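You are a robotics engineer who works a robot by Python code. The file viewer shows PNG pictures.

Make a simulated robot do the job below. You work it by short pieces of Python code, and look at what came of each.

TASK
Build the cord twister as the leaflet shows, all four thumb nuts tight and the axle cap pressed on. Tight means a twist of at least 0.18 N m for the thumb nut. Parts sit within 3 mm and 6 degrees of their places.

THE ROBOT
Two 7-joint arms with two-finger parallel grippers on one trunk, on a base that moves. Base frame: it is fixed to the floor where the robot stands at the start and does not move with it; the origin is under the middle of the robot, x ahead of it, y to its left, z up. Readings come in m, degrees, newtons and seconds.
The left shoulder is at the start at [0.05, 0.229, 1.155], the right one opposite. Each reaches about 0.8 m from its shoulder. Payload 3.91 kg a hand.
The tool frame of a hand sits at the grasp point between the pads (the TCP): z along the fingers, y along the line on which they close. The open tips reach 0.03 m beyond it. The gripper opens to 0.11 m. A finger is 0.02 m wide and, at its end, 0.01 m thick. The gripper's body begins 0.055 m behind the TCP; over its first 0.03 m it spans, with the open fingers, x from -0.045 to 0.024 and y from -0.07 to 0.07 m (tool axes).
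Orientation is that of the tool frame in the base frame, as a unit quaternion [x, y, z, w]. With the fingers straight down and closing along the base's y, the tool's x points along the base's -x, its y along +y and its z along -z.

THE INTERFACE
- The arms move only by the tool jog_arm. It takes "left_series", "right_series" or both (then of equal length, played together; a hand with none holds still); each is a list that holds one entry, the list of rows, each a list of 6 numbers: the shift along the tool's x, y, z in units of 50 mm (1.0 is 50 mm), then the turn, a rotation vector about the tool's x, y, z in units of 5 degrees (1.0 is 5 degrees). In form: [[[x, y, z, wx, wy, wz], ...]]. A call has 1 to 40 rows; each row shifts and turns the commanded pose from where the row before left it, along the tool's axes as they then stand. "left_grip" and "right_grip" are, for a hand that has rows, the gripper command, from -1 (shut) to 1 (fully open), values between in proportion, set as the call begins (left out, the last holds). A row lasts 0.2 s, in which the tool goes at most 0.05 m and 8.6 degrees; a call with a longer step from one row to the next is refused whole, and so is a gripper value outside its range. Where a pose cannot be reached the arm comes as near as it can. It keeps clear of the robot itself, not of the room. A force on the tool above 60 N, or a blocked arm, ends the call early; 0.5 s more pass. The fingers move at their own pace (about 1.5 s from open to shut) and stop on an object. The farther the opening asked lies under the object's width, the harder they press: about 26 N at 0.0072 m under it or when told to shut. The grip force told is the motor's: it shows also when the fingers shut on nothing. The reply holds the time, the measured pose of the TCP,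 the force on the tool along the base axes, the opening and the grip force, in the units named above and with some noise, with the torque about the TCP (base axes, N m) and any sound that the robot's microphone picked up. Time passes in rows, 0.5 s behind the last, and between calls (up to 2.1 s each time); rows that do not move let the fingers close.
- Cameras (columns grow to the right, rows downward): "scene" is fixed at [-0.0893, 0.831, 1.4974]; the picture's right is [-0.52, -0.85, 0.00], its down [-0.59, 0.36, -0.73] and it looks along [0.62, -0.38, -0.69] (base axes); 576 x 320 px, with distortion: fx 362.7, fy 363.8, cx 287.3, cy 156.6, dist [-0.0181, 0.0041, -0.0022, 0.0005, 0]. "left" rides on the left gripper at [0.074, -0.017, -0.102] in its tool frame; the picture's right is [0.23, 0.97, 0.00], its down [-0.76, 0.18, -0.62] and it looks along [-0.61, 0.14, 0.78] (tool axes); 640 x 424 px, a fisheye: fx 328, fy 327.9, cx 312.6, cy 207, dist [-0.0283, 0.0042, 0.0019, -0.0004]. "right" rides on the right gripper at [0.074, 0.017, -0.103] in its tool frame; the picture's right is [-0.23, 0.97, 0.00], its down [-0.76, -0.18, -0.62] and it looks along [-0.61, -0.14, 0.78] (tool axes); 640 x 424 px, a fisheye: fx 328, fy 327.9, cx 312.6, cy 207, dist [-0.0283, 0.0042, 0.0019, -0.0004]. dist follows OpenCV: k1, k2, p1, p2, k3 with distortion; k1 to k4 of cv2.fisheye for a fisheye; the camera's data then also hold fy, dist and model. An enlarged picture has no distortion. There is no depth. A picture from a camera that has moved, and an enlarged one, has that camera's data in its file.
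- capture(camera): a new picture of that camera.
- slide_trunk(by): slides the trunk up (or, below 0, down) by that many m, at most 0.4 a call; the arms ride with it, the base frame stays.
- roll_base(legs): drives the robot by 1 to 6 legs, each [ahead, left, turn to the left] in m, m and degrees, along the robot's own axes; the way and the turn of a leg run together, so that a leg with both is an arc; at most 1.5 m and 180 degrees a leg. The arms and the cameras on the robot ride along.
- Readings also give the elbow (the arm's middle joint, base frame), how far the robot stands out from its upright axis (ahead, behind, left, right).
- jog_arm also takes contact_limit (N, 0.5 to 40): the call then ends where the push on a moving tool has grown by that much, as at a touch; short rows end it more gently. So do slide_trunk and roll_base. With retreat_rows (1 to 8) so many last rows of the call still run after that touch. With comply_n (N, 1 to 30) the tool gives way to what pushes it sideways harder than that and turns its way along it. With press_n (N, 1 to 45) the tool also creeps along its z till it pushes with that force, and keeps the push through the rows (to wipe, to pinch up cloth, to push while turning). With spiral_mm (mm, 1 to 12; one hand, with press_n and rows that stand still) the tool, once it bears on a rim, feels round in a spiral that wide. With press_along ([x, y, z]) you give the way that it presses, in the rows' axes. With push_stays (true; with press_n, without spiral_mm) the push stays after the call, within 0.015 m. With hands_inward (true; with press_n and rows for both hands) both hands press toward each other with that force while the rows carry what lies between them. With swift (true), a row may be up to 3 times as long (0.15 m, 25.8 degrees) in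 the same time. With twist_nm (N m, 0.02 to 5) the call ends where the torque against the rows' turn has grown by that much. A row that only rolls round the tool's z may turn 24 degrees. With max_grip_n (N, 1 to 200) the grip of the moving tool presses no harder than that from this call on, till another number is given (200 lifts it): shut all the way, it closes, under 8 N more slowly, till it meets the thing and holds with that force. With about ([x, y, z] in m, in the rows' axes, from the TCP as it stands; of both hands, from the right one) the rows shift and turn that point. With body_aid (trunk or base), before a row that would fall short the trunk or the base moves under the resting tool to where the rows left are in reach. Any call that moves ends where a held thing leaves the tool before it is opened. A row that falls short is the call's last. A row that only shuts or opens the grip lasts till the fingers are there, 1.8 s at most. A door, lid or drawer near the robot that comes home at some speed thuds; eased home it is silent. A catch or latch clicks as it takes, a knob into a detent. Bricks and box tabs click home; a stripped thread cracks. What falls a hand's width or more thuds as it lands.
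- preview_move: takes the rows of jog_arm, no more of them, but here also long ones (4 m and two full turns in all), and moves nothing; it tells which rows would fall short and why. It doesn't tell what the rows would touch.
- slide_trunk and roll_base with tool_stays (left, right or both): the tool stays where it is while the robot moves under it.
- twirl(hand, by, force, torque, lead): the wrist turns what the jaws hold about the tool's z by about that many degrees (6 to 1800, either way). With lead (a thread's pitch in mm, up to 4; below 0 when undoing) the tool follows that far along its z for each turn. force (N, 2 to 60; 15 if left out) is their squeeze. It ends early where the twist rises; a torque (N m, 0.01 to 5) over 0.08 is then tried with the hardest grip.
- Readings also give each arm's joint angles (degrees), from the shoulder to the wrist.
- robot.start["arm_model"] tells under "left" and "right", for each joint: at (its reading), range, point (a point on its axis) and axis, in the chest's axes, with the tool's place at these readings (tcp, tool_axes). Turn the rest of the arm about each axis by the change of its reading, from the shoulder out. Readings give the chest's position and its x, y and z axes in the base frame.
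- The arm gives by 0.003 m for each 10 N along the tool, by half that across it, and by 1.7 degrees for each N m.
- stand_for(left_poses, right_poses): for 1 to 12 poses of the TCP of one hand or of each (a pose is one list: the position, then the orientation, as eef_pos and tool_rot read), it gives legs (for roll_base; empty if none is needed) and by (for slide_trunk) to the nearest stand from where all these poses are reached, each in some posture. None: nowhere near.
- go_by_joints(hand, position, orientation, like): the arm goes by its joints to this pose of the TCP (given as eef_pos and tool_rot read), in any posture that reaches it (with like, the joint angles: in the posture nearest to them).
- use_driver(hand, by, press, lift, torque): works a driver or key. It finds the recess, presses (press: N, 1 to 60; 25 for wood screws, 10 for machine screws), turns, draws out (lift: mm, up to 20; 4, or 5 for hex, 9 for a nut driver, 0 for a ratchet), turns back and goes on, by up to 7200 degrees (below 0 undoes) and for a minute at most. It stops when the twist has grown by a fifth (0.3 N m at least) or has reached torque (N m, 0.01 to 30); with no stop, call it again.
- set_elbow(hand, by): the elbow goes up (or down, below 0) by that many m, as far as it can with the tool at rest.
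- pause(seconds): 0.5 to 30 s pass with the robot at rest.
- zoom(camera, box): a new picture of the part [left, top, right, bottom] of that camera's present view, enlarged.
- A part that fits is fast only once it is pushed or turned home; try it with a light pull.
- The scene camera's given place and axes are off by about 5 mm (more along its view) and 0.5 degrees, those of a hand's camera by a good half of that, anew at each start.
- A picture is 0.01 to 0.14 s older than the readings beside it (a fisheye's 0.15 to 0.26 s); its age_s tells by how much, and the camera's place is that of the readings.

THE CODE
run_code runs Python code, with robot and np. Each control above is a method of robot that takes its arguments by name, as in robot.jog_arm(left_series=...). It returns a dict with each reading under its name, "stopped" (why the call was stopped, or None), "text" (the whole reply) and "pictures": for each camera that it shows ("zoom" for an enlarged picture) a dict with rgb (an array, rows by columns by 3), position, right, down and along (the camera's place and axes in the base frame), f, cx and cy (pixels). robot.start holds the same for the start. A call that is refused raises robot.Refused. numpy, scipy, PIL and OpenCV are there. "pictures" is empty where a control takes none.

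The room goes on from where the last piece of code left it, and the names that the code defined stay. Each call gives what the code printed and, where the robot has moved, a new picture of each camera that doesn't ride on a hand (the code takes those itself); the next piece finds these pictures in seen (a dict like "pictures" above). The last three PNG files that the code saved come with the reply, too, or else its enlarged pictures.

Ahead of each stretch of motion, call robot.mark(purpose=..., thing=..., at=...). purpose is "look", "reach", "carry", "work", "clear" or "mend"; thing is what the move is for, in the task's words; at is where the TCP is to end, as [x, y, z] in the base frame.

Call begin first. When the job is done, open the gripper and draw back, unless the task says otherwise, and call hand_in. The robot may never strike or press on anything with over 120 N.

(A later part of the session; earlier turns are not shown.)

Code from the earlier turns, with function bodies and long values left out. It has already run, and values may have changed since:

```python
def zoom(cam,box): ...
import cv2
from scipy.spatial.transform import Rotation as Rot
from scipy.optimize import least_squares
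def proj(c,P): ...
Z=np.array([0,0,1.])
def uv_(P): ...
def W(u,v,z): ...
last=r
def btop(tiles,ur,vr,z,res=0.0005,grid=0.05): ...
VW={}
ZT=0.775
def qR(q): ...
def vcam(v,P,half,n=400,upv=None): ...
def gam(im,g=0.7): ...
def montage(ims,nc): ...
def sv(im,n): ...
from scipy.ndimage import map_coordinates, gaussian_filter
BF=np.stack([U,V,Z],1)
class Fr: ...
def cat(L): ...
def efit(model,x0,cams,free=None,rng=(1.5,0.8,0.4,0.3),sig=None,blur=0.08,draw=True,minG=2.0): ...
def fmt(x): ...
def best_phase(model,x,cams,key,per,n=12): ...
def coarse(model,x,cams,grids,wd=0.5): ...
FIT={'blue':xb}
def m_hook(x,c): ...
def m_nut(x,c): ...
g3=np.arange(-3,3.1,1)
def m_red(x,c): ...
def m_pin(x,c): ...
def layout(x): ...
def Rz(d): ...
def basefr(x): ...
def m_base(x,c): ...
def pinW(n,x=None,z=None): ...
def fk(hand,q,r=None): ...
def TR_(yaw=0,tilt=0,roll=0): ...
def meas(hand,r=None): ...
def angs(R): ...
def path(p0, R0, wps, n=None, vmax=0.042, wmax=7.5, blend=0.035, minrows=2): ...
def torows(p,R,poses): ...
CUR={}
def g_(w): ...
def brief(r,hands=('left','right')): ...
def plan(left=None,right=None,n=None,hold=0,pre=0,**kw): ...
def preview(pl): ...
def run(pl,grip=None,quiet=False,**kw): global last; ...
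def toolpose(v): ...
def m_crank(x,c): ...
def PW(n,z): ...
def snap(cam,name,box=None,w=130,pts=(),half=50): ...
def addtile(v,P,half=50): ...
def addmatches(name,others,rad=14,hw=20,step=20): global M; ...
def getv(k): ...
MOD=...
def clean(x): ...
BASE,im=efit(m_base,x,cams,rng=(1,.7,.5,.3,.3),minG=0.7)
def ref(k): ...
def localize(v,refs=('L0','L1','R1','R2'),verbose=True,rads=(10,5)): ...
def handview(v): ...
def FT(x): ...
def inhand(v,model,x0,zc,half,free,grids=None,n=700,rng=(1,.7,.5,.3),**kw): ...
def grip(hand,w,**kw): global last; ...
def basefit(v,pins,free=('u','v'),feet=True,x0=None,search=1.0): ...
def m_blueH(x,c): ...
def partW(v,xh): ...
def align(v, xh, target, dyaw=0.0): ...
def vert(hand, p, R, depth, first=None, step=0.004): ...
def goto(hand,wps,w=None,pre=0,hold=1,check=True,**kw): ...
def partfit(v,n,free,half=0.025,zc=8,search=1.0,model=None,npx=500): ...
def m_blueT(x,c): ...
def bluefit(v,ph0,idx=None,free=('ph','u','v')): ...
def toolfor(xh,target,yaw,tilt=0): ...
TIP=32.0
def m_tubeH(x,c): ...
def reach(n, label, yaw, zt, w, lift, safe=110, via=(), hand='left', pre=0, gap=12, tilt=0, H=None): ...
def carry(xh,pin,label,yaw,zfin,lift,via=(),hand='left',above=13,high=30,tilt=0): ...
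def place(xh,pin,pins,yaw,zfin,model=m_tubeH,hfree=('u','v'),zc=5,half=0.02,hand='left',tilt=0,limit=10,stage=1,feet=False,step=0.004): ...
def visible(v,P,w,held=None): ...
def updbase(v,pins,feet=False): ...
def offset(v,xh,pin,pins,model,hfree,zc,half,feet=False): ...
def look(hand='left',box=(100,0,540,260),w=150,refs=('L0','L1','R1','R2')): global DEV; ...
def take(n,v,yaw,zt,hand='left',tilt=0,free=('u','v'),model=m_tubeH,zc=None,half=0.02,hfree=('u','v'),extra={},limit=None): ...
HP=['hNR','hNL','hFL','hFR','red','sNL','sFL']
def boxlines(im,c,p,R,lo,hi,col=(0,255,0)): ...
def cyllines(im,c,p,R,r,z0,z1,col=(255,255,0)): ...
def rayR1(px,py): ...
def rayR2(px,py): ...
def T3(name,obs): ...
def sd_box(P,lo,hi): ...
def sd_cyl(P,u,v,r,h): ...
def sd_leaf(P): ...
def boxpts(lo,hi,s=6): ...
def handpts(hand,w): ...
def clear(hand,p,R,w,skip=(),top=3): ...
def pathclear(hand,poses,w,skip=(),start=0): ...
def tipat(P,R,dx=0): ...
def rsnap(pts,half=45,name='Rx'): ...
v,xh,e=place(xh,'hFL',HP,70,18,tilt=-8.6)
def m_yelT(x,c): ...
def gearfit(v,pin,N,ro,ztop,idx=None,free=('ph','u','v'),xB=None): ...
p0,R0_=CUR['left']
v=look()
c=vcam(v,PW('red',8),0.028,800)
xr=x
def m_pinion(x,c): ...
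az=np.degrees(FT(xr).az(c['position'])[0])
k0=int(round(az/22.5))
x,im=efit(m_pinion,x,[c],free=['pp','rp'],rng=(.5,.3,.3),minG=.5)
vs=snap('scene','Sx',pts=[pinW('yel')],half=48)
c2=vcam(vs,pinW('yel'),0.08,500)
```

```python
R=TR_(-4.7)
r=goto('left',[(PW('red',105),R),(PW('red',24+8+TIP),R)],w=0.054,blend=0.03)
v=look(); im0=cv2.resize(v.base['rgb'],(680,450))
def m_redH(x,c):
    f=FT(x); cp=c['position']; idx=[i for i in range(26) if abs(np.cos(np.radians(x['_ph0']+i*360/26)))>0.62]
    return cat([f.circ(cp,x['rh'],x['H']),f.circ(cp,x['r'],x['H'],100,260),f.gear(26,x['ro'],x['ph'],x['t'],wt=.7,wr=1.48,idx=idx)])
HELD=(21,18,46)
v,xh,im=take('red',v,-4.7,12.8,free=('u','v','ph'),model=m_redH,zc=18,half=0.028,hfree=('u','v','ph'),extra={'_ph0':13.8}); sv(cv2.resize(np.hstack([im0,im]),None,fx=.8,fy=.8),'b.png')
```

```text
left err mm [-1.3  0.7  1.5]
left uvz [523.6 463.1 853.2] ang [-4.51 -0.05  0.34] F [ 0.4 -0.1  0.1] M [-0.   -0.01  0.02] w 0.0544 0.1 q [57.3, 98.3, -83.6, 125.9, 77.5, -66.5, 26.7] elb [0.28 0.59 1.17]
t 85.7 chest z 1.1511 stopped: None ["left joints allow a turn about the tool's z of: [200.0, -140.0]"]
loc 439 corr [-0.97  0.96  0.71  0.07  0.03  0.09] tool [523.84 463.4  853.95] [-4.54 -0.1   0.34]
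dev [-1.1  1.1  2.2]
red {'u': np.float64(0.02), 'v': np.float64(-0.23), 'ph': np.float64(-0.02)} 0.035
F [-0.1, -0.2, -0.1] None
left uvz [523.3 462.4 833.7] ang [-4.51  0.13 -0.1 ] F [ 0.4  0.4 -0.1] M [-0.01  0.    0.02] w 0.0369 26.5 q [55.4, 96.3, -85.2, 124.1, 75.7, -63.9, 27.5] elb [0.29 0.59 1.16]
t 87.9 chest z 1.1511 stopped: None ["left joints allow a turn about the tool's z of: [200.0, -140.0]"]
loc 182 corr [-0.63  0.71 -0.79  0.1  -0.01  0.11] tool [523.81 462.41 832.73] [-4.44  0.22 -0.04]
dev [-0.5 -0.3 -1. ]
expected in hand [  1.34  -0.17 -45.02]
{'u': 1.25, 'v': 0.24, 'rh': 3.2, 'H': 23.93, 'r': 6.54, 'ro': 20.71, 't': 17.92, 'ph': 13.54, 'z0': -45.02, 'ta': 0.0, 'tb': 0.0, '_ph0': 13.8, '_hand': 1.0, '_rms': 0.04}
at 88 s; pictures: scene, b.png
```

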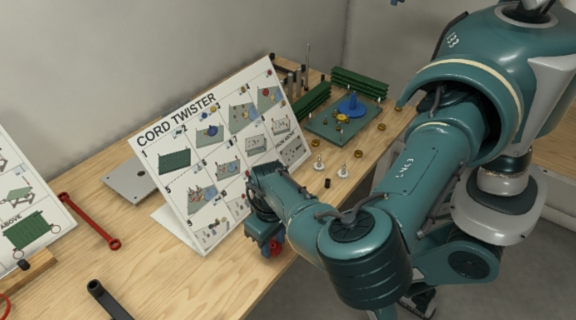

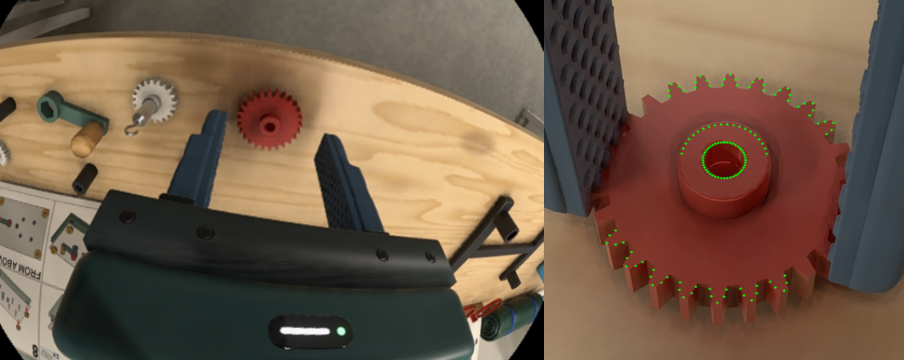

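```python
r=carry(xh,'red','red gear',-2.5,18,0.09,above=14)
v=look(); xB,xh,e,im=offset(v,xh,'red',HP,m_redH,('u','v','ph'),18,0.028)
xyel,im2=gearfit(v,'yel',20,16.28,26.0,idx=list(range(8,13)),free=('ph',),xB=xB)
xbl,im3=bluefit(v,3,list(range(24,50)))
sv(np.hstack([cv2.resize(v.base['rgb'],(680,450)),im2]),'a.png')
```

```text
left err mm [-0.7 -0.7  0.3]
left uvz [641.9  -5.5 887.1] ang [-2.77 -0.06 -0.36] F [-0.5  0.5  0.5] M [-0.01  0.05  0.02] w 0.0369 25.9 q [72.7, 6.9, -83.6, 92.0, 72.8, -94.3, 81.4] elb [0.59 0.29 1.06]
t 91.8 chest z 1.1501 stopped: None ["left joints allow a turn about the tool's z of: [250.0, -100.0]"]
loc 206 corr [ 1.77  0.48 -1.46  0.05 -0.06 -0.02] tool [641.64  -7.03 887.78] [-2.85 -0.1  -0.3 ]
dev [-1.  -2.2  1. ]
['hNR', 'hNL', 'sNL'] base {'u': np.float64(-0.21), 'v': np.float64(0.1)} 0.041
in hand {'u': 1.27, 'v': 0.24, 'ph': 13.53} bottom-pin [-0.69 -2.57 14.97]
yel ph 3.65 off 0.0 0.0 0.123
blue {'u': 637.72, 'v': -91.93, 'z0': 18.06, 'ro': 46.3, 't': 8.0, 'ph': 3.22, '_rms': 0.02} off -0.52 -0.33
at 92 s; pictures: scene, a.png
```

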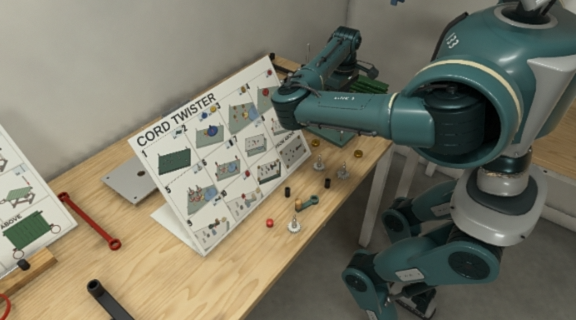

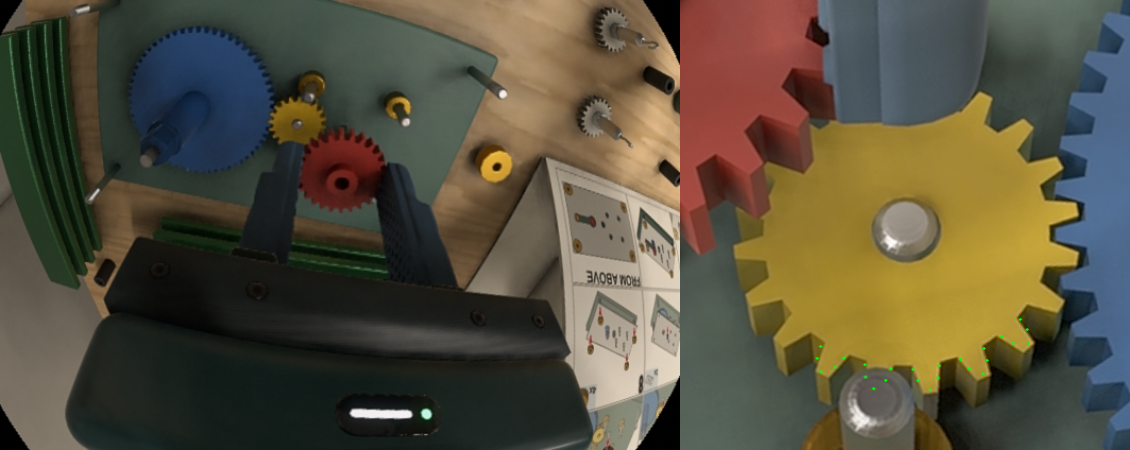

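```python
xyel,im2=gearfit(v,'yel',20,16.28,26.0,idx=[4,5,6,7,8,11,12,13,14,15,16,17],xB=xB)
p,R=toolfor(xh,pinW('red',xB)+W(e[0]*0.3e-3,e[1]*0.3e-3,0.0032),-2.5)
r=run(plan(left=[(p,R)],vmax=0.012,hold=1),quiet=True)
v,xh,e=place(xh,'red',HP,-2.5,17.3,model=m_redH,hfree=('u','v','ph'),zc=18,half=0.028,stage=2,limit=8,step=0.003)
```

```text
yel ph 3.16 off -0.36 -0.19 0.034
loc 179 corr [ 0.68  0.    1.71  0.09 -0.07  0.  ] tool [641.42  -5.91 877.78] [-2.37 -0.15  0.5 ]
dev [-0.8 -0.4  1.8]
['hNR', 'hNL', 'sNL'] base {'u': np.float64(-0.16), 'v': np.float64(-0.11)} 0.057
in hand {'u': 1.26, 'v': 0.24, 'ph': 13.53} bottom-pin [-0.9  -0.62  4.97]
left err mm [ 0.6  1.9 22.8]
left uvz [643.1  -3.  872.8] ang [-2.3  -0.19 -0.27] F [-1.  -0.3 -0.1] M [ 0.02 -0.01  0.02] w 0.0369 25.6 q [71.2, 7.3, -84.4, 91.4, 71.4, -93.0, 81.0] elb [0.59 0.3  1.05]
t 94.0 chest z 1.15 stopped: stopped in row 4 (left hand): the force on the tool changed by as much as was asked; the commanded pose now lies on the row's line, as far along as the tool got ["left joints allow a turn about the tool's z of: [250.0, -100.0]", "stopped in row 4 (left hand): the force on the tool changed by as much as was asked; the commanded pose now lies on the row's line, as far along as the tool got"]
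loc 140 corr [ 1.11 -0.1   0.87  0.11 -0.02 -0.  ] tool [643.63  -4.14 872.72] [-2.4  -0.09 -0.25]
dev [ 0.5 -1.1 -0.1]
['hNR', 'hNL', 'sNL'] base {'u': np.float64(-0.19), 'v': np.float64(-0.01)} 0.065
in hand {'u': 1.26, 'v': 0.24, 'ph': 13.53} bottom-pin [ 1.28  0.47 -0.09]
bottom above bench 40.0
at 94 s; pictures: scene, a.png
```

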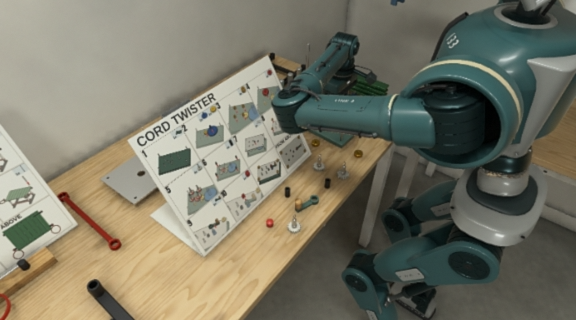

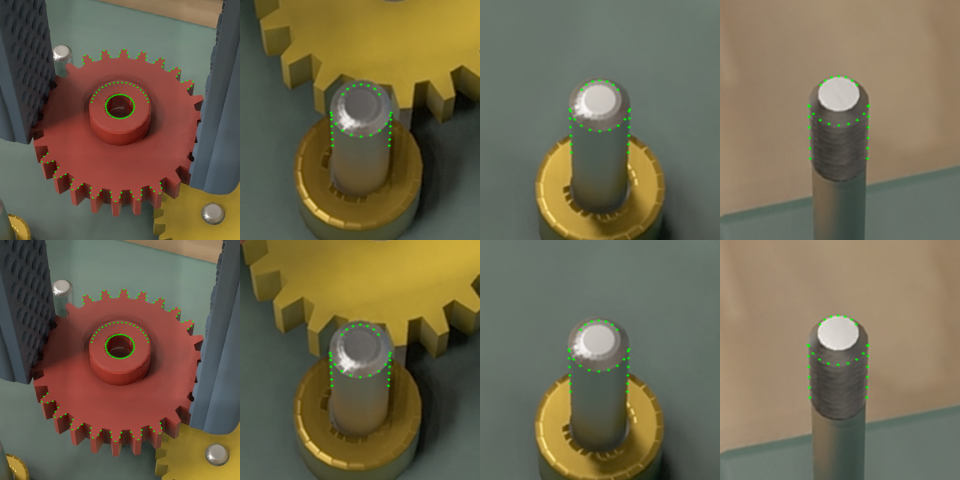

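```python
def retry(xh,e,pin,pins,yaw,zfin,model=m_tubeH,hfree=('u','v'),zc=5,half=0.02,hand='left',tilt=0,limit=10,step=0.003,gain=0.6):
    p0,R0_=CUR[hand]; H=layout(BASE)[pin][2]; p=p0+W(-gain*e[0]*1e-3,-gain*e[1]*1e-3,-0.0004)
    depth=(H+e[2]-0.4-zfin)*1e-3; pl=vert(hand,p,TR_(yaw,tilt),depth,step=step); pl[hand].insert(1,(p-0.001*Z,TR_(yaw,tilt)))
    r=run(pl,contact_limit=limit)
    v=look(hand); xB,xh,e,im2=offset(v,xh,pin,pins,model,hfree,zc,half)
    print('bottom above bench',round(e[2]+H,2)); sv(np.hstack([cv2.resize(v.base['rgb'][20:260,180:460],(280,240)),im2]),'a.png'); return v,xh,e
v,xh,e=retry(xh,e,'red',HP,-2.4,17.3,model=m_redH,hfree=('u','v','ph'),zc=18,half=0.028)
```

```text
left err mm [-1.9  0.9  2.2]
left uvz [640.9  -3.6 852.2] ang [-2.3   0.09  0.13] F [0.8 1.  2.7] M [ 0.03 -0.04 -0.02] w 0.0369 25.7 q [69.3, 6.8, -86.0, 89.7, 69.6, -91.4, 80.3] elb [0.59 0.29 1.04]
t 96.3 chest z 1.1502 stopped: None ["left joints allow a turn about the tool's z of: [250.0, -110.0]"]
loc 126 corr [ 0.55  0.38 -0.15 -0.01  0.03  0.03] tool [642.48  -4.58 851.13] [-2.3   0.26  0.05]
dev [-0.4 -0.2  1.1]
['hNR', 'hNL', 'sNL'] base {'u': np.float64(-0.04), 'v': np.float64(0.05)} 0.053
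in hand {'u': 1.28, 'v': 0.24, 'ph': 13.54} bottom-pin [ -0.29   0.2  -21.69]
bottom above bench 18.39
at 96 s; pictures: scene, a.png
```

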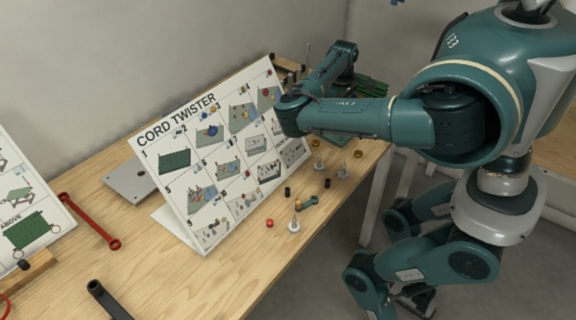

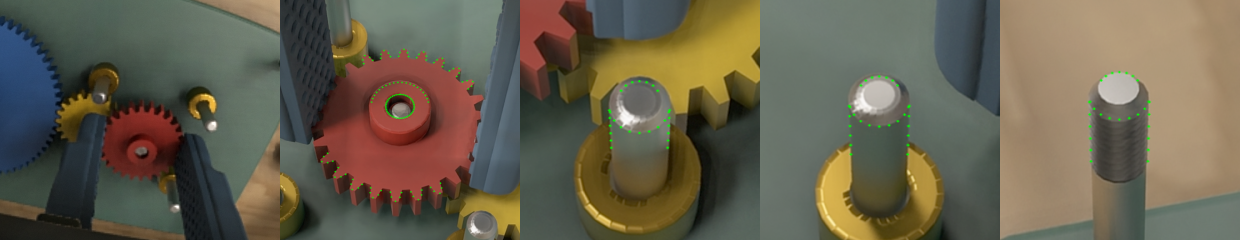

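```python
def m_hookT(x,c):
    f=FT(x); cp=c['position']; az=np.degrees(f.az(cp)[0]) if '_az' not in x else x['_az']
    ph0=x.get('_ph0',x['ph']); idx=[i for i in range(20) if np.cos(np.radians(ph0+18*i-c.setdefault('az0',az)))>x.get('_cmin',-0.75)]
    idx=c.setdefault('idxh',idx)
    return f.gear(20,x['ro'],x['ph'],x['t'],wt=.7,wr=1.48,idx=idx)
MOD.update(h1=m_hookT,h2=m_hookT,h3=m_hookT,h4=m_hookT)
def hookyaw(xh,pin,phr,near):
    a,b,_=layout(BASE)[pin]; al=np.degrees(np.arctan2(b,a))+BASE['yaw']; P=360/26; dr=(al-phr+P/2)%P-P/2
    ph=al+180+1.3*dr+9; y=ph-xh['ph']; return near+((y-near+9)%18-9)
HELD=(17,20,50)
r=reach('h2','hook gear',-10,16.5,0.026,0.06,safe=125,pre=2,H=36,gap=-8,via=[(W(0.56,0.10,ZT+0.128),TR_(-8))])
v=look(); im0=cv2.resize(v.base['rgb'],(680,450)); sv(im0,'b.png')
v,xh,im=take('h2',v,-10,16.5,free=('u','v','ph'),model=m_hookT,zc=8,half=0.024,hfree=('u','v','ph'),extra={'_cmin':0.1}); sv(cv2.resize(np.hstack([im0,im]),None,fx=.8,fy=.8),'b.png')
```

```text
left err mm [-3.3 -2.1  8.6]
left uvz [517.1 160.3 856.3] ang [-10.41  -0.65  -0.41] F [-2.5 -5.8 26.3] M [-0.09  0.01 -0.01] w 0.0372 26.3 q [62.1, 41.2, -87.3, 134.9, 63.5, -92.8, 82.6] elb [0.52 0.46 1.04]
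t 99.2 chest z 1.1496 stopped: None ["left joints allow a turn about the tool's z of: [270.0, -100.0]"]
loc 406 corr [-0.26 -0.22  0.54 -0.1  -0.17  0.34] tool [518.49 160.3  856.18] [-10.11  -0.63  -0.59]
dev [ 1.4  0.  -0.1]
h2 {'u': np.float64(0.0), 'v': np.float64(-0.22), 'ph': np.float64(0.42)} 0.067
F [1.1, 1.1, 7.0] None
left uvz [522.4 165.  829.6] ang [-10.29   0.42   0.39] F [ 0.6 -0.4  7.1] M [ 0.08 -0.05 -0.01] w 0.0268 26.0 q [61.2, 41.4, -90.7, 131.6, 61.1, -90.1, 80.9] elb [0.51 0.46 1.03]
t 105.4 chest z 1.1493 stopped: None ["left joints allow a turn about the tool's z of: [270.0, -110.0]"]
loc 313 corr [ 0.52  0.27  0.08  0.09 -0.03  0.19] tool [523.15 165.3  828.03] [-10.27   0.47   0.48]
dev [ 0.9  0.3 -1.6]
expected in hand [ -1.8   -3.95 -40.31]
{'u': -0.82, 'v': -0.79, 'r': 4.65, 't': 7.99, 'ro': 16.33, 'ph': 8.17, 'z0': -40.31, 'ta': 0.0, 'tb': 0.0, '_cmin': 0.1, '_hand': 1.0, '_rms': 0.02}
at 110 s; pictures: scene, b.png
```

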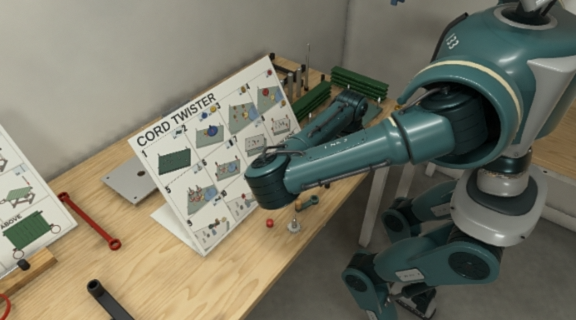

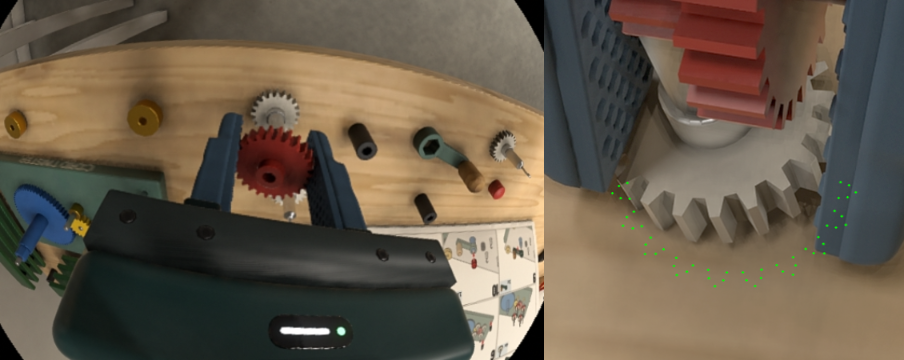

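```python
sv(zoom('left',[220,60,430,270])['rgb'],'a.png')
pL=CUR['left'][0]
vr=rsnap([pL-0.01*Z],half=40); vr.tiles.append(zoom('right',[500,0,640,200])); vs=snap('scene','Sx',pts=[pL-0.01*Z,pinW('red')],half=48)
sv(np.hstack([gam(vcam(vr,pL-0.01*Z,0.06,500)['rgb']),gam(vcam(vs,pL-0.01*Z,0.06,500)['rgb']),gam(vcam(vs,pinW('red'),0.07,500)['rgb'])]),'b.png')
print(last['text'])
```

```text
clock: 105.4
left_eef_pos: [0.4225, 0.3487, 0.8296]
left_tool_rot: [-0.102, 0.995, 0.003, -0.004]
left_contact_force: [0.7, -0.1, 7.1]
left_mean force: [0.2, -0.56, 6.89]
left_moment: [0.09, -0.02, -0.01]
left_gripper_width: 0.0268
left_gripper_force: 26.0
left_joint angles: [61.2, 41.4, -90.7, 131.6, 61.1, -90.1, 80.9]
left_elbow: [0.3023, 0.6227, 1.0274]
right_eef_pos: [0.7503, -0.0967, 1.091]
right_tool_rot: [-0.089, 0.996, 0.0, 0.003]
right_contact_force: [0.1, 0.4, 0.7]
right_mean force: [0.01, 0.02, -0.04]
right_moment: [0.01, 0.01, -0.01]
right_gripper_width: 0.0296
right_gripper_force: 0.1
right_joint angles: [106.6, 72.4, -86.5, 96.8, -82.6, 108.4, -143.0]
right_elbow: [0.5397, -0.2869, 1.1813]
left joints allow a turn about the tool's z of: [270.0, -110.0]
trunk travel left (down, up): [-0.37, 0.133]
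robot x, y, heading: [0.2082, 0.1363, 21.3]
stands out: [0.469, 0.295, 0.477, 0.578]
chest position: [0.2059, 0.1353, 1.1493]
chest axes: [[0.9316, 0.3634, 0.0003], [-0.3634, 0.9316, 0.0002], [-0.0002, -0.0003, 1.0]]
at 115 s; pictures: a.png, b.png
```

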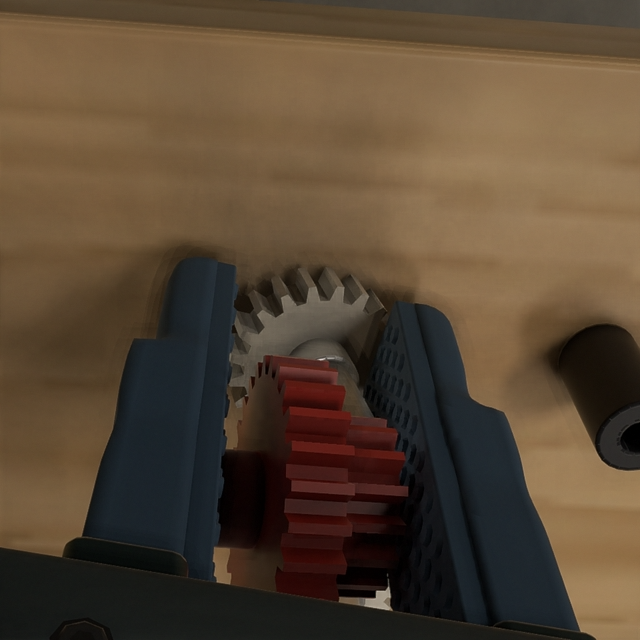

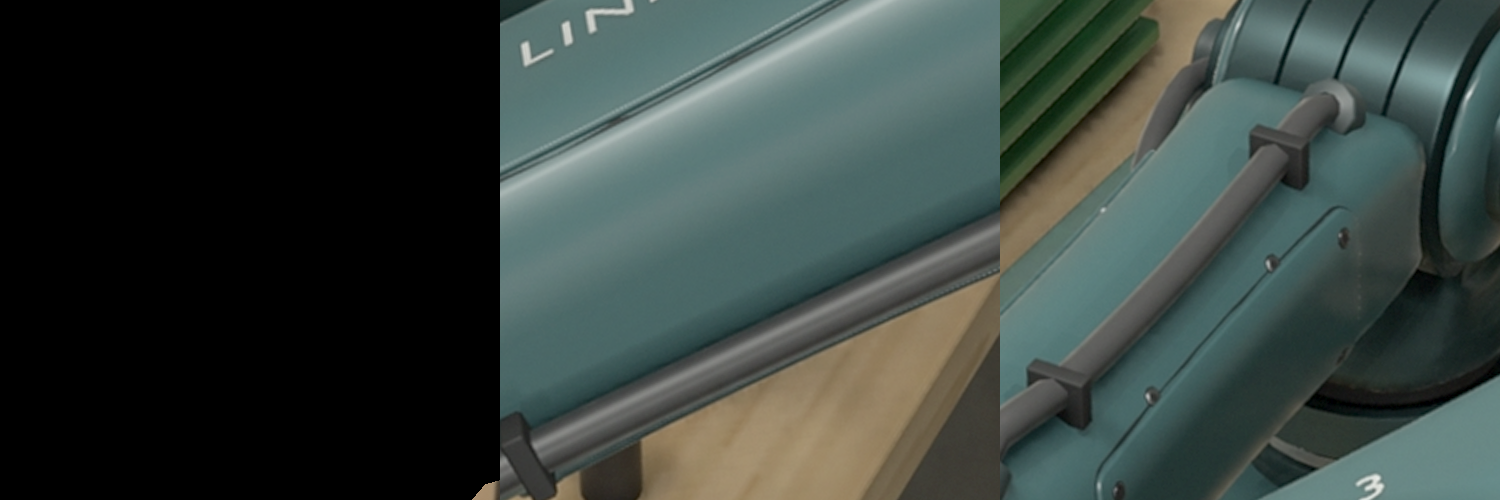

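```python
robot.mark(purpose='mend',thing='red gear',at=(CUR['left'][0]+0.012*Z).tolist())
p0,R0_=CUR['left']
r=run(plan(left=[(p0+0.013*Z,R0_)],n=6,hold=1))
a=zoom('left',[220,60,430,270])['rgb']; sv(gam(a,0.6),'a.png')
```

```text
left err mm [-0.2 -1.4 -2.4]
left uvz [523.  163.9 838.6] ang [-10.29   0.65   0.41] F [-0.9  0.6 -0.3] M [-0.   -0.01 -0.02] w 0.0266 26.3 q [62.1, 41.3, -89.6, 132.4, 62.9, -91.1, 81.3] elb [0.51 0.46 1.03]
t 116.7 chest z 1.1492 stopped: None ["left joints allow a turn about the tool's z of: [270.0, -100.0]"]
at 117 s; pictures: scene, a.png
```

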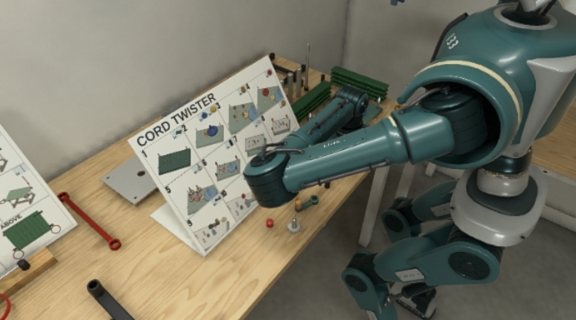

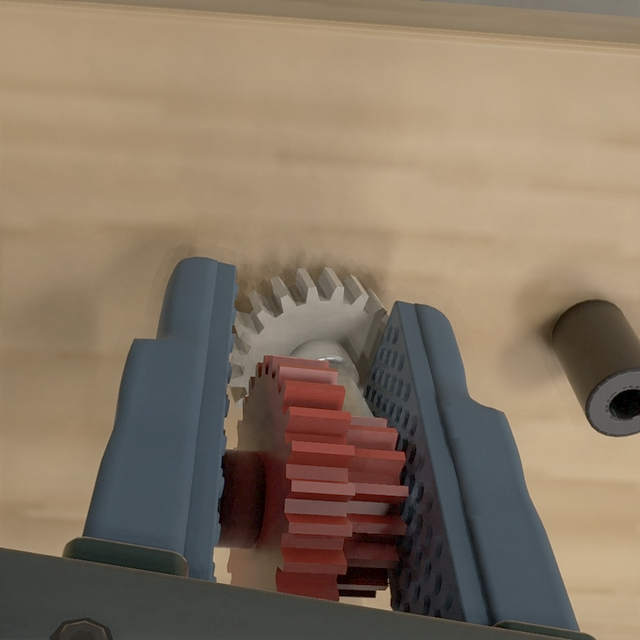

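```python
vv=snap('left','Lm',None); vv.tiles=[zoom('left',[250,110,400,260]),zoom('left',[270,130,360,220]),zoom('left',[280,170,370,260])]; hv=handview(vv)
def FG(x):
    R=BF@Rot.from_euler('xy',[x['ta'],x['tb']],degrees=True).as_matrix(); f=Fr(np.zeros(3),R); f.o=W(x['u']*1e-3,x['v']*1e-3,x['z0']*1e-3)-R[:,2]*x['zr']*1e-3; return f
c=vcam(hv,W(0.003,0,-0.012),0.04,900)
im=gam(c['rgb'],0.55).copy()
for i in range(0,900,100):
    for j in range(0,900,100): cv2.drawMarker(im,(i,j),(0,255,0),cv2.MARKER_CROSS,5,1)
sv(im,'a.png'); print(last['clock'])
```

```text
116.7
at 121 s; pictures: a.png
```

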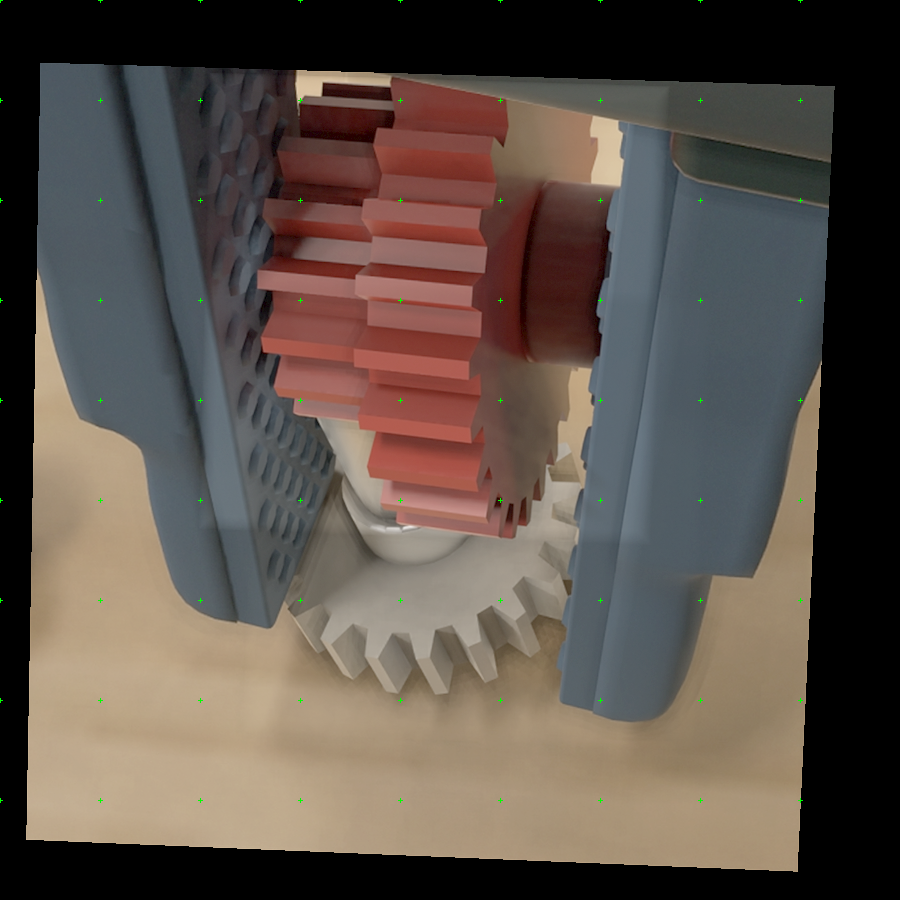

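```python
def pnp(obj,px,o0,R0s):
    best=None
    for R0 in R0s:
        def res(x): return (proj(c,(x[:3]+obj@(Rot.from_rotvec(x[3:]).as_matrix()@R0).T)*1e-3)-px).ravel()
        s=least_squares(res,np.r_[BF@o0,0,0,0])
        if best is None or s.cost<best[0]: best=(s.cost,s.x,Rot.from_rotvec(s.x[3:]).as_matrix()@R0,np.sqrt(np.mean(s.fun**2)))
    return BF.T@best[1][:3],BF.T@best[2],best[3]
Rs=[r_.as_matrix() for r_ in Rot.random(30,random_state=1)]
top=[(327,641),(370,655),(421,657),(471,645),(516,620)]; bot=[(352,678),(395,692),(440,693),(488,680),(532,655)]
a=np.radians(18*np.arange(5)); ring=lambda r,a,z:np.stack([r*np.cos(a),r*np.sin(a),z+0*a],-1)
oH,RH,e=pnp(np.vstack([ring(16.3,a,8),ring(16.3,a,0)]),np.array(top+bot,float),np.array([0,0,-35.]),Rs); print('hook base',oH,'axis',RH[:,2],e,'shaft top',oH+33*RH[:,2],'hook top',oH+51*RH[:,2])
Lp=[(378,140),(364,209),(357,285),(356,355),(361,421),(368,470),(382,507)]; Rp_=[(494,150),(484,219),(475,296),(469,368),(471,434),(479,482),(489,518)]
for sg in (1,-1):
    a=sg*np.radians(360/26*np.arange(7)); oR,RR,e=pnp(np.vstack([ring(20.7,a,10),ring(20.7,a,18)]),np.array(Lp+Rp_,float),np.array([5,12,5.]),Rs); print('red base',oR,'axis',RR[:,2],e,'hub top',oR+24*RR[:,2])
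sv(np.zeros((8,8,3),np.uint8),'n.png')
```

```text
hook base [ 10.495    3.0323 -43.3353] axis [-0.0686  0.2346  0.9697] 0.9571618612818762 shaft top [  8.2316  10.7755 -11.3365] hook top [ 6.9969 14.999   6.1173]
red base [ 4.9873 11.3558  8.0801] axis [ 0.037  -0.9907  0.131 ] 1.2991560087264045 hub top [  5.8754 -12.4207  11.2249]
red base [-18.0705   4.6799  42.3129] axis [ 0.3211 -0.9096 -0.2637] 4.6503830828867425 hub top [-10.3639 -17.1504  35.9846]
at 121 s; pictures: n.png
```

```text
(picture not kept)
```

```python
p0,R0_=CUR['left']; tgt=W(0.625,0.66,ZT+0.049); Rm=TR_(-5,8)
robot.mark(purpose='mend',thing='red gear',at=(tgt-0.008*Z).tolist())
r=goto('left',[(W(0.53,0.17,ZT+0.125),TR_(-10)),(W(0.56,0.56,ZT+0.115),TR_(-5,4)),(W(0.625,0.66,ZT+0.09),Rm),(tgt,Rm)],blend=0.04,vmax=0.03,hold=0)
r=run(vert('left',tgt,Rm,0.012,step=0.002),contact_limit=2)
sv(gam(zoom('left',[220,60,430,270])['rgb'],0.6),'a.png')
```

```text
left err mm [-2.1  0.3 -3. ]
left uvz [622.9 660.3 833.7] ang [-4.8   7.98  0.16] F [ 0.4 -0.1  0.1] M [-0.02  0.02 -0.02] w 0.0266 26.1 q [62.9, 77.6, -81.5, 64.8, 90.1, -78.8, -17.2] elb [0.38 0.57 1.12]
t 126.6 chest z 1.1545 stopped: None ["left joints allow a turn about the tool's z of: [150.0, -180.0]"]
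left err mm [-1.3  0.6  5.9]
left uvz [623.7 660.6 830.6] ang [-4.8   7.98  0.16] F [-0.6  0.   0.5] M [ 0.01 -0.01 -0.02] w 0.0266 26.4 q [62.4, 77.2, -81.6, 64.3, 90.2, -78.2, -17.4] elb [0.38 0.57 1.12]
t 128.4 chest z 1.1545 stopped: stopped in row 5 (left hand): the force on the tool changed by as much as was asked; the commanded pose now lies on the row's line, as far along as the tool got ["left joints allow a turn about the tool's z of: [150.0, -190.0]", "stopped in row 5 (left hand): the force on the tool changed by as much as was asked; the commanded pose now lies on the row's line, as far along as the tool got"]
at 129 s; pictures: scene, a.png
```

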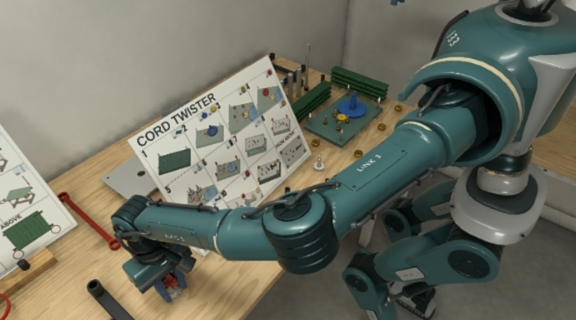

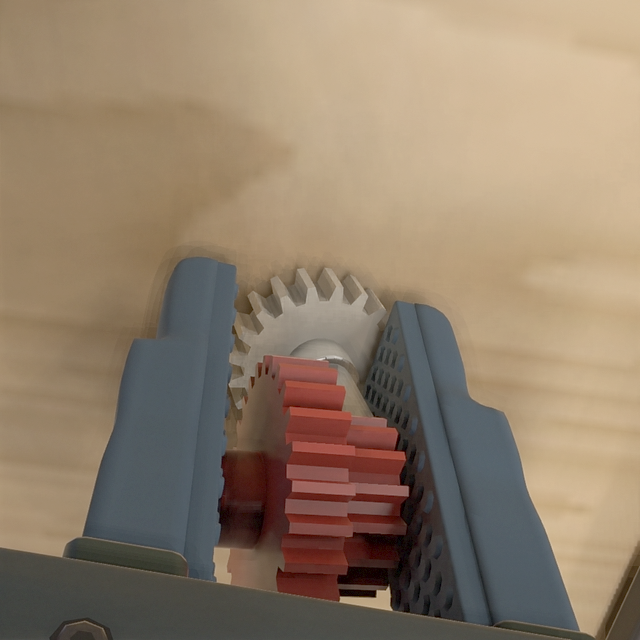

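```python
a=zoom('scene',[125,262,221,316])['rgb']
r=robot.jog_arm(left_series=[[[0]*6]*4],left_grip=g_(0.0315)); last=r; brief(r,('left',))
b=zoom('scene',[125,262,221,316])['rgb']; sv(np.hstack([gam(a),gam(b)]),'b.png')
sv(gam(zoom('left',[200,20,450,270])['rgb'],0.6),'a.png')
```

```text
left uvz [623.7 660.7 830.8] ang [-4.8   7.98  0.16] F [-0.7  0.4 -0.2] M [0.04 0.   0.02] w 0.032 1.2 q [62.4, 77.2, -81.6, 64.3, 90.1, -78.2, -17.3] elb [0.38 0.57 1.12]
t 132.8 chest z 1.1545 stopped: None ["left joints allow a turn about the tool's z of: [150.0, -190.0]"]
at 133 s; pictures: scene, b.png, a.png
```

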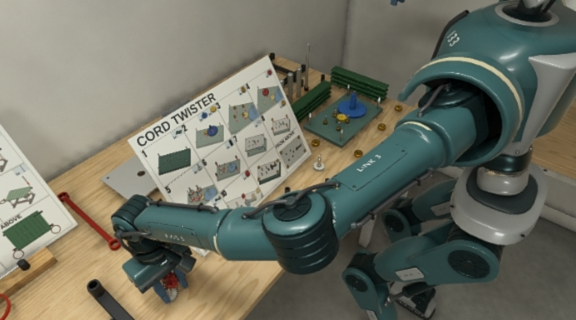

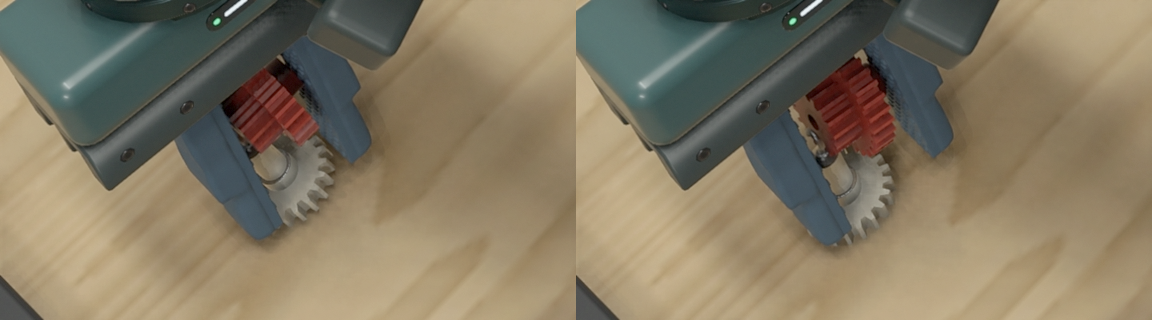

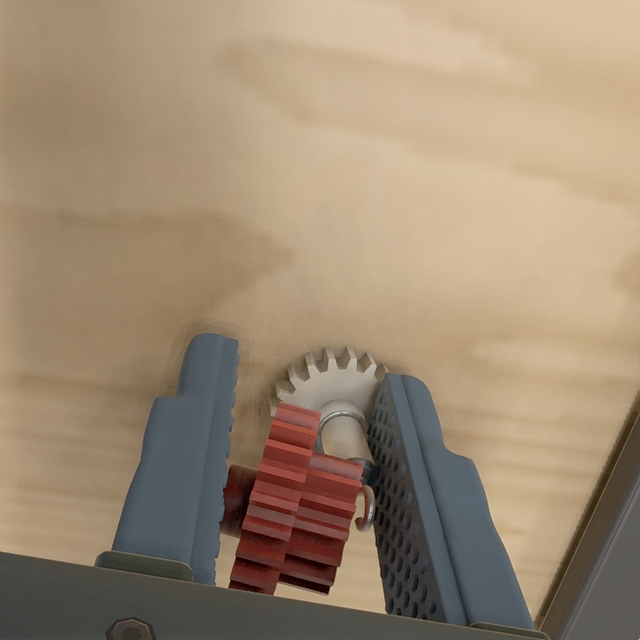

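```python
def both():
    b=zoom('scene',[125,262,221,316])['rgb']; a=cv2.resize(gam(zoom('left',[200,20,450,270])['rgb'],0.6),(480,480),interpolation=cv2.INTER_AREA)
    sv(np.hstack([a,cv2.resize(gam(b),(864,480))]),'a.png')
r=robot.jog_arm(left_series=[[[0]*6]*4],left_grip=g_(0.036)); last=r; brief(r,('left',)); both()
```

```text
left uvz [623.6 660.7 830.8] ang [-4.8   7.98  0.16] F [ 0.1  0.3 -0.7] M [-0.01  0.    0.01] w 0.0361 0.1 q [62.4, 77.3, -81.6, 64.4, 90.1, -78.2, -17.3] elb [0.38 0.57 1.12]
t 133.8 chest z 1.1545 stopped: None ["left joints allow a turn about the tool's z of: [150.0, -190.0]"]
at 134 s; pictures: scene, a.png
```

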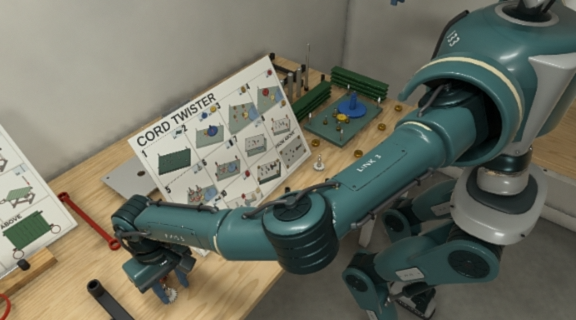

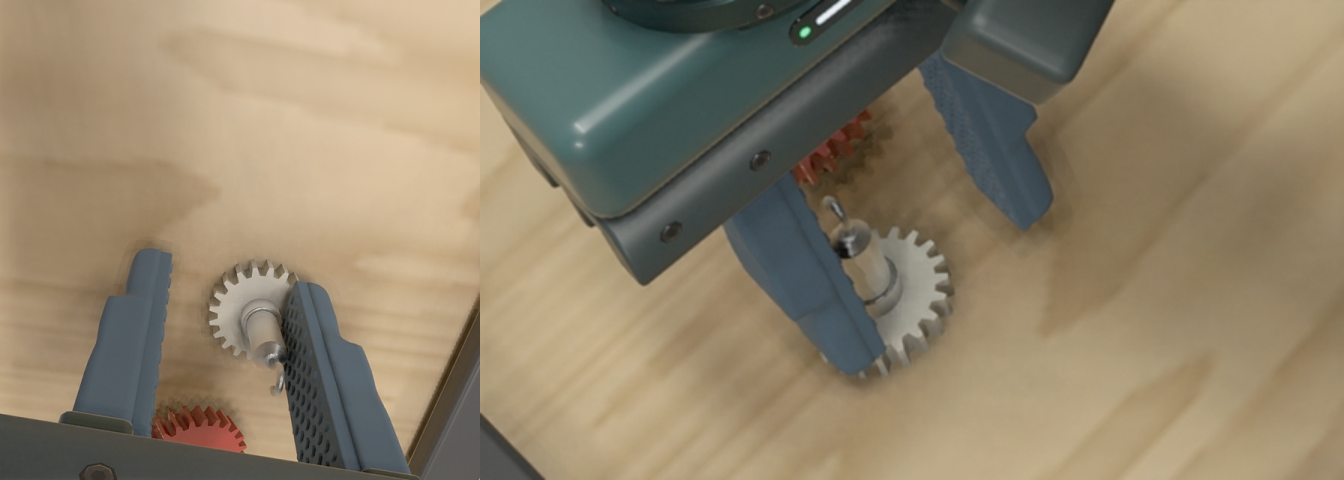

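```python
p0,R0_=CUR['left']
robot.mark(purpose='mend',thing='red gear',at=W(0.68,0.655,ZT+0.10).tolist())
r=goto('left',[(p0+W(0,0.004,0.06),R0_),(W(0.675,0.66,ZT+0.105),TR_(-5))],w=0.054,blend=0.015,vmax=0.025)
v=look(refs=('L0','L1','S')); sv(btop(v.T(),(0.58,0.78),(0.55,0.76),ZT+0.008,0.0003,0.02),'a.png')
```

```text
left err mm [-0.3 -1.8 -1. ]
left uvz [674.7 658.2 891.7] ang [-4.86  0.23  0.03] F [ 0.7 -0.7 -0.9] M [-0.02 -0.01 -0.02] w 0.0538 0.1 q [68.4, 75.3, -75.1, 61.9, 87.9, -82.5, -18.1] elb [0.39 0.57 1.12]
t 135.7 chest z 1.1545 stopped: None ["left joints allow a turn about the tool's z of: [150.0, -190.0]"]
loc 877 corr [ 0.74  1.52 -0.59 -0.04  0.06 -0.03] tool [674.87 658.8  891.27] [-4.87  0.42  0.01]
dev [-0.1 -1.2 -1.4]
at 136 s; pictures: scene, a.png
```

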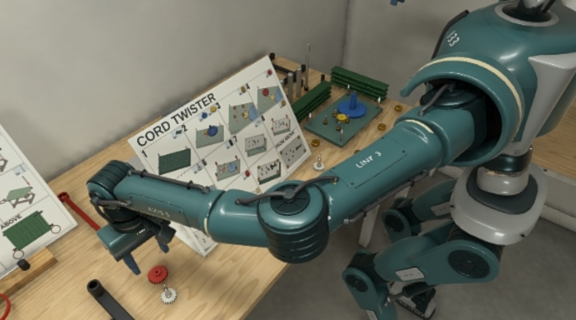

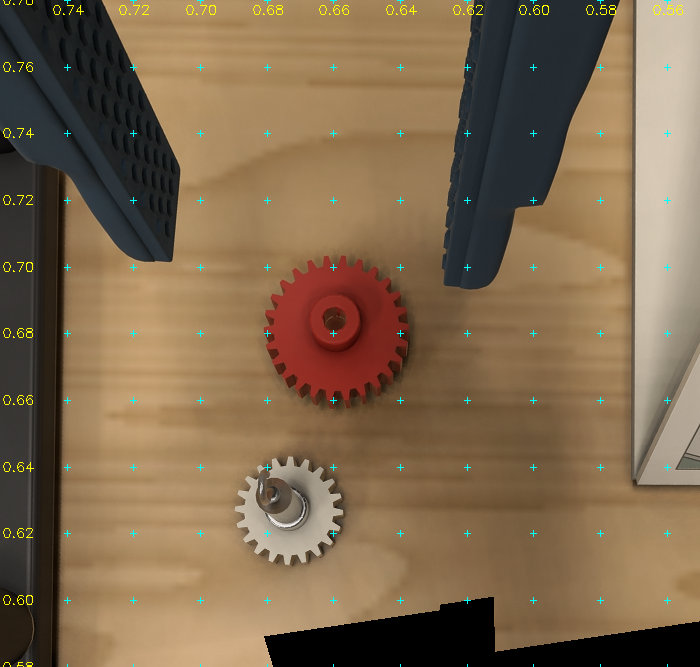

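```python
FIT['red']=dict(clean(FIT['red']),u=678,v=658.5); FIT['h2']=dict(clean(FIT['h2']),u=626.5,v=673)
vs=snap('scene','Sx',pts=[W(0.655,0.665,ZT+0.01)],half=48)
cams=[vcam(a,PW('red',15),0.03,450) for a in (v,vs)]
x=coarse(m_red,FIT['red'],cams,dict(u=g3,v=g3/2,ph=[0,3.5,7,10.4])); x,im=efit(m_red,x,cams,free=['u','v','ph','z0'] if 'z0' in x else ['u','v','ph']); FIT['red']=x; print(fmt(x))
cams=[vcam(a,PW('h2',10),0.03,450) for a in (v,vs)]
x=coarse(m_hook,FIT['h2'],cams,dict(u=g3/2,v=g3/2,ph=[0,4.5,9,13.5])); x,im2=efit(m_hook,x,cams,free=['u','v','ph']); FIT['h2']=x; print(fmt(x))
sv(montage(im+im2,4),'a.png')
```

```text
{'u': 677.56, 'v': 658.44, 'rh': 3.2, 'H': 23.93, 'r': 6.54, 'ro': 20.71, 't': 17.92, 'ph': 8.18, '_rms': 0.05}
{'u': 626.94, 'v': 673.55, 'r': 4.65, 't': 7.99, 'ro': 16.33, 'ph': -1.8, '_rms': 0.06}
at 136 s; pictures: a.png
```

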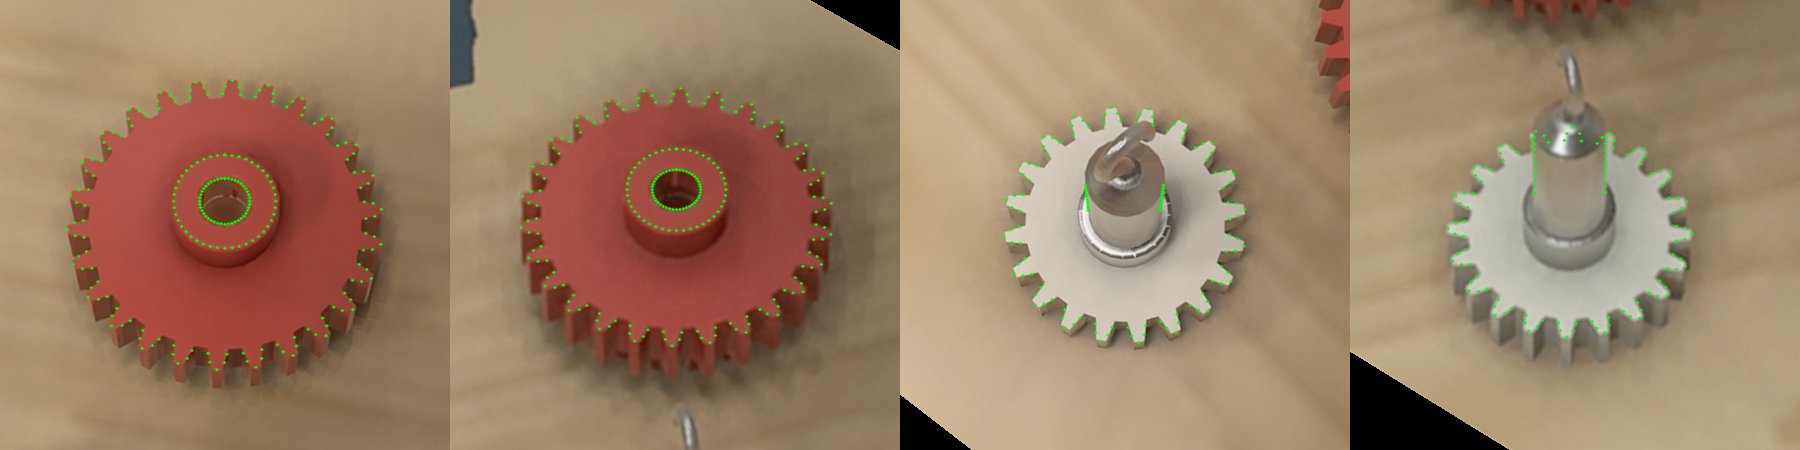

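```python
def outline(N,ro,ph,dep=3.3,wt=.7,wr=1.48):
    loc=np.array([[ro-dep,-wr],[ro,-wt],[ro,wt],[ro-dep,wr]]); a=np.radians(ph+np.arange(N)*360/N)[:,None]
    return np.stack([np.cos(a)*loc[:,0]-np.sin(a)*loc[:,1],np.sin(a)*loc[:,0]+np.cos(a)*loc[:,1]],-1).reshape(-1,2)
def silh(c,f,ol,z0,z1):
    m=np.zeros(c['rgb'].shape[:2],np.uint8)
    for z in np.linspace(z0,z1,25): cv2.fillPoly(m,[np.round(proj(c,f.w(np.c_[ol,np.full(len(ol),z)]))*16).astype(np.int32)],255,cv2.LINE_8,4)
    return m/255.
def pinion_scores(vs,x):
    c=vcam(vs,W(x['u']*1e-3,x['v']*1e-3,ZT+0.008),0.026,900); f=FT(x); rgb=c['rgb'].astype(float); red=(rgb[...,0]-rgb[...,1])/(rgb[...,0]+rgb[...,1]+5)
    up_=silh(c,f,outline(26,20.71,x['ph']),10,18); cand=np.sort((x['ph']+np.arange(13)*360/26)%22.5); S=[silh(c,f,outline(16,13.27,p),0,10) for p in cand]
    reg=(cv2.dilate((np.max(S,0)>0).astype(np.uint8),np.ones((9,9)))>0)&(cv2.dilate(up_.astype(np.uint8),np.ones((9,9)))==0)
    out=[np.corrcoef(gaussian_filter(np.maximum(s,up_),5)[reg],red[reg])[0,1] for s in S]
    return cand,np.array(out),c,reg
for k in range(2):
    vs=snap('scene','Sx',pts=[PW('red',8)],half=48-8*k); cand,sc_,c,reg=pinion_scores(vs,FIT['red']); print(np.c_[cand,sc_].T.round(2),reg.sum())
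c0,s0,_,_=pinion_scores(VW['S'],dict(FIT['red'],u=524.94,v=462.35,ph=9.11)); print('check (true 17.8)',np.c_[c0,s0].T.round(2))
sv(gam(c['rgb'],0.5)[500:850,150:750],'a.png')
```

```text
[[ 1.25  2.99  4.72  6.45  8.18  9.91 11.64 13.37 15.1  16.83 18.56 20.29
  22.02]
 [ 0.12  0.01 -0.19 -0.24 -0.12  0.16  0.51  0.82  0.93  0.86  0.64  0.39
   0.19]] 3063
[[ 1.25  2.99  4.72  6.45  8.18  9.91 11.64 13.37 15.1  16.83 18.56 20.29
  22.02]
 [ 0.01 -0.08 -0.23 -0.23 -0.06  0.24  0.58  0.85  0.91  0.77  0.49  0.22
   0.04]] 3063
check (true 17.8) [[ 0.46  2.19  3.92  5.65  7.38  9.11 10.84 12.57 14.3  16.03 17.76 19.49
  21.23]
 [ 0.46  0.33  0.09 -0.06 -0.17 -0.16  0.05  0.38  0.65  0.81  0.91  0.88
   0.69]]
at 136 s; pictures: a.png
```

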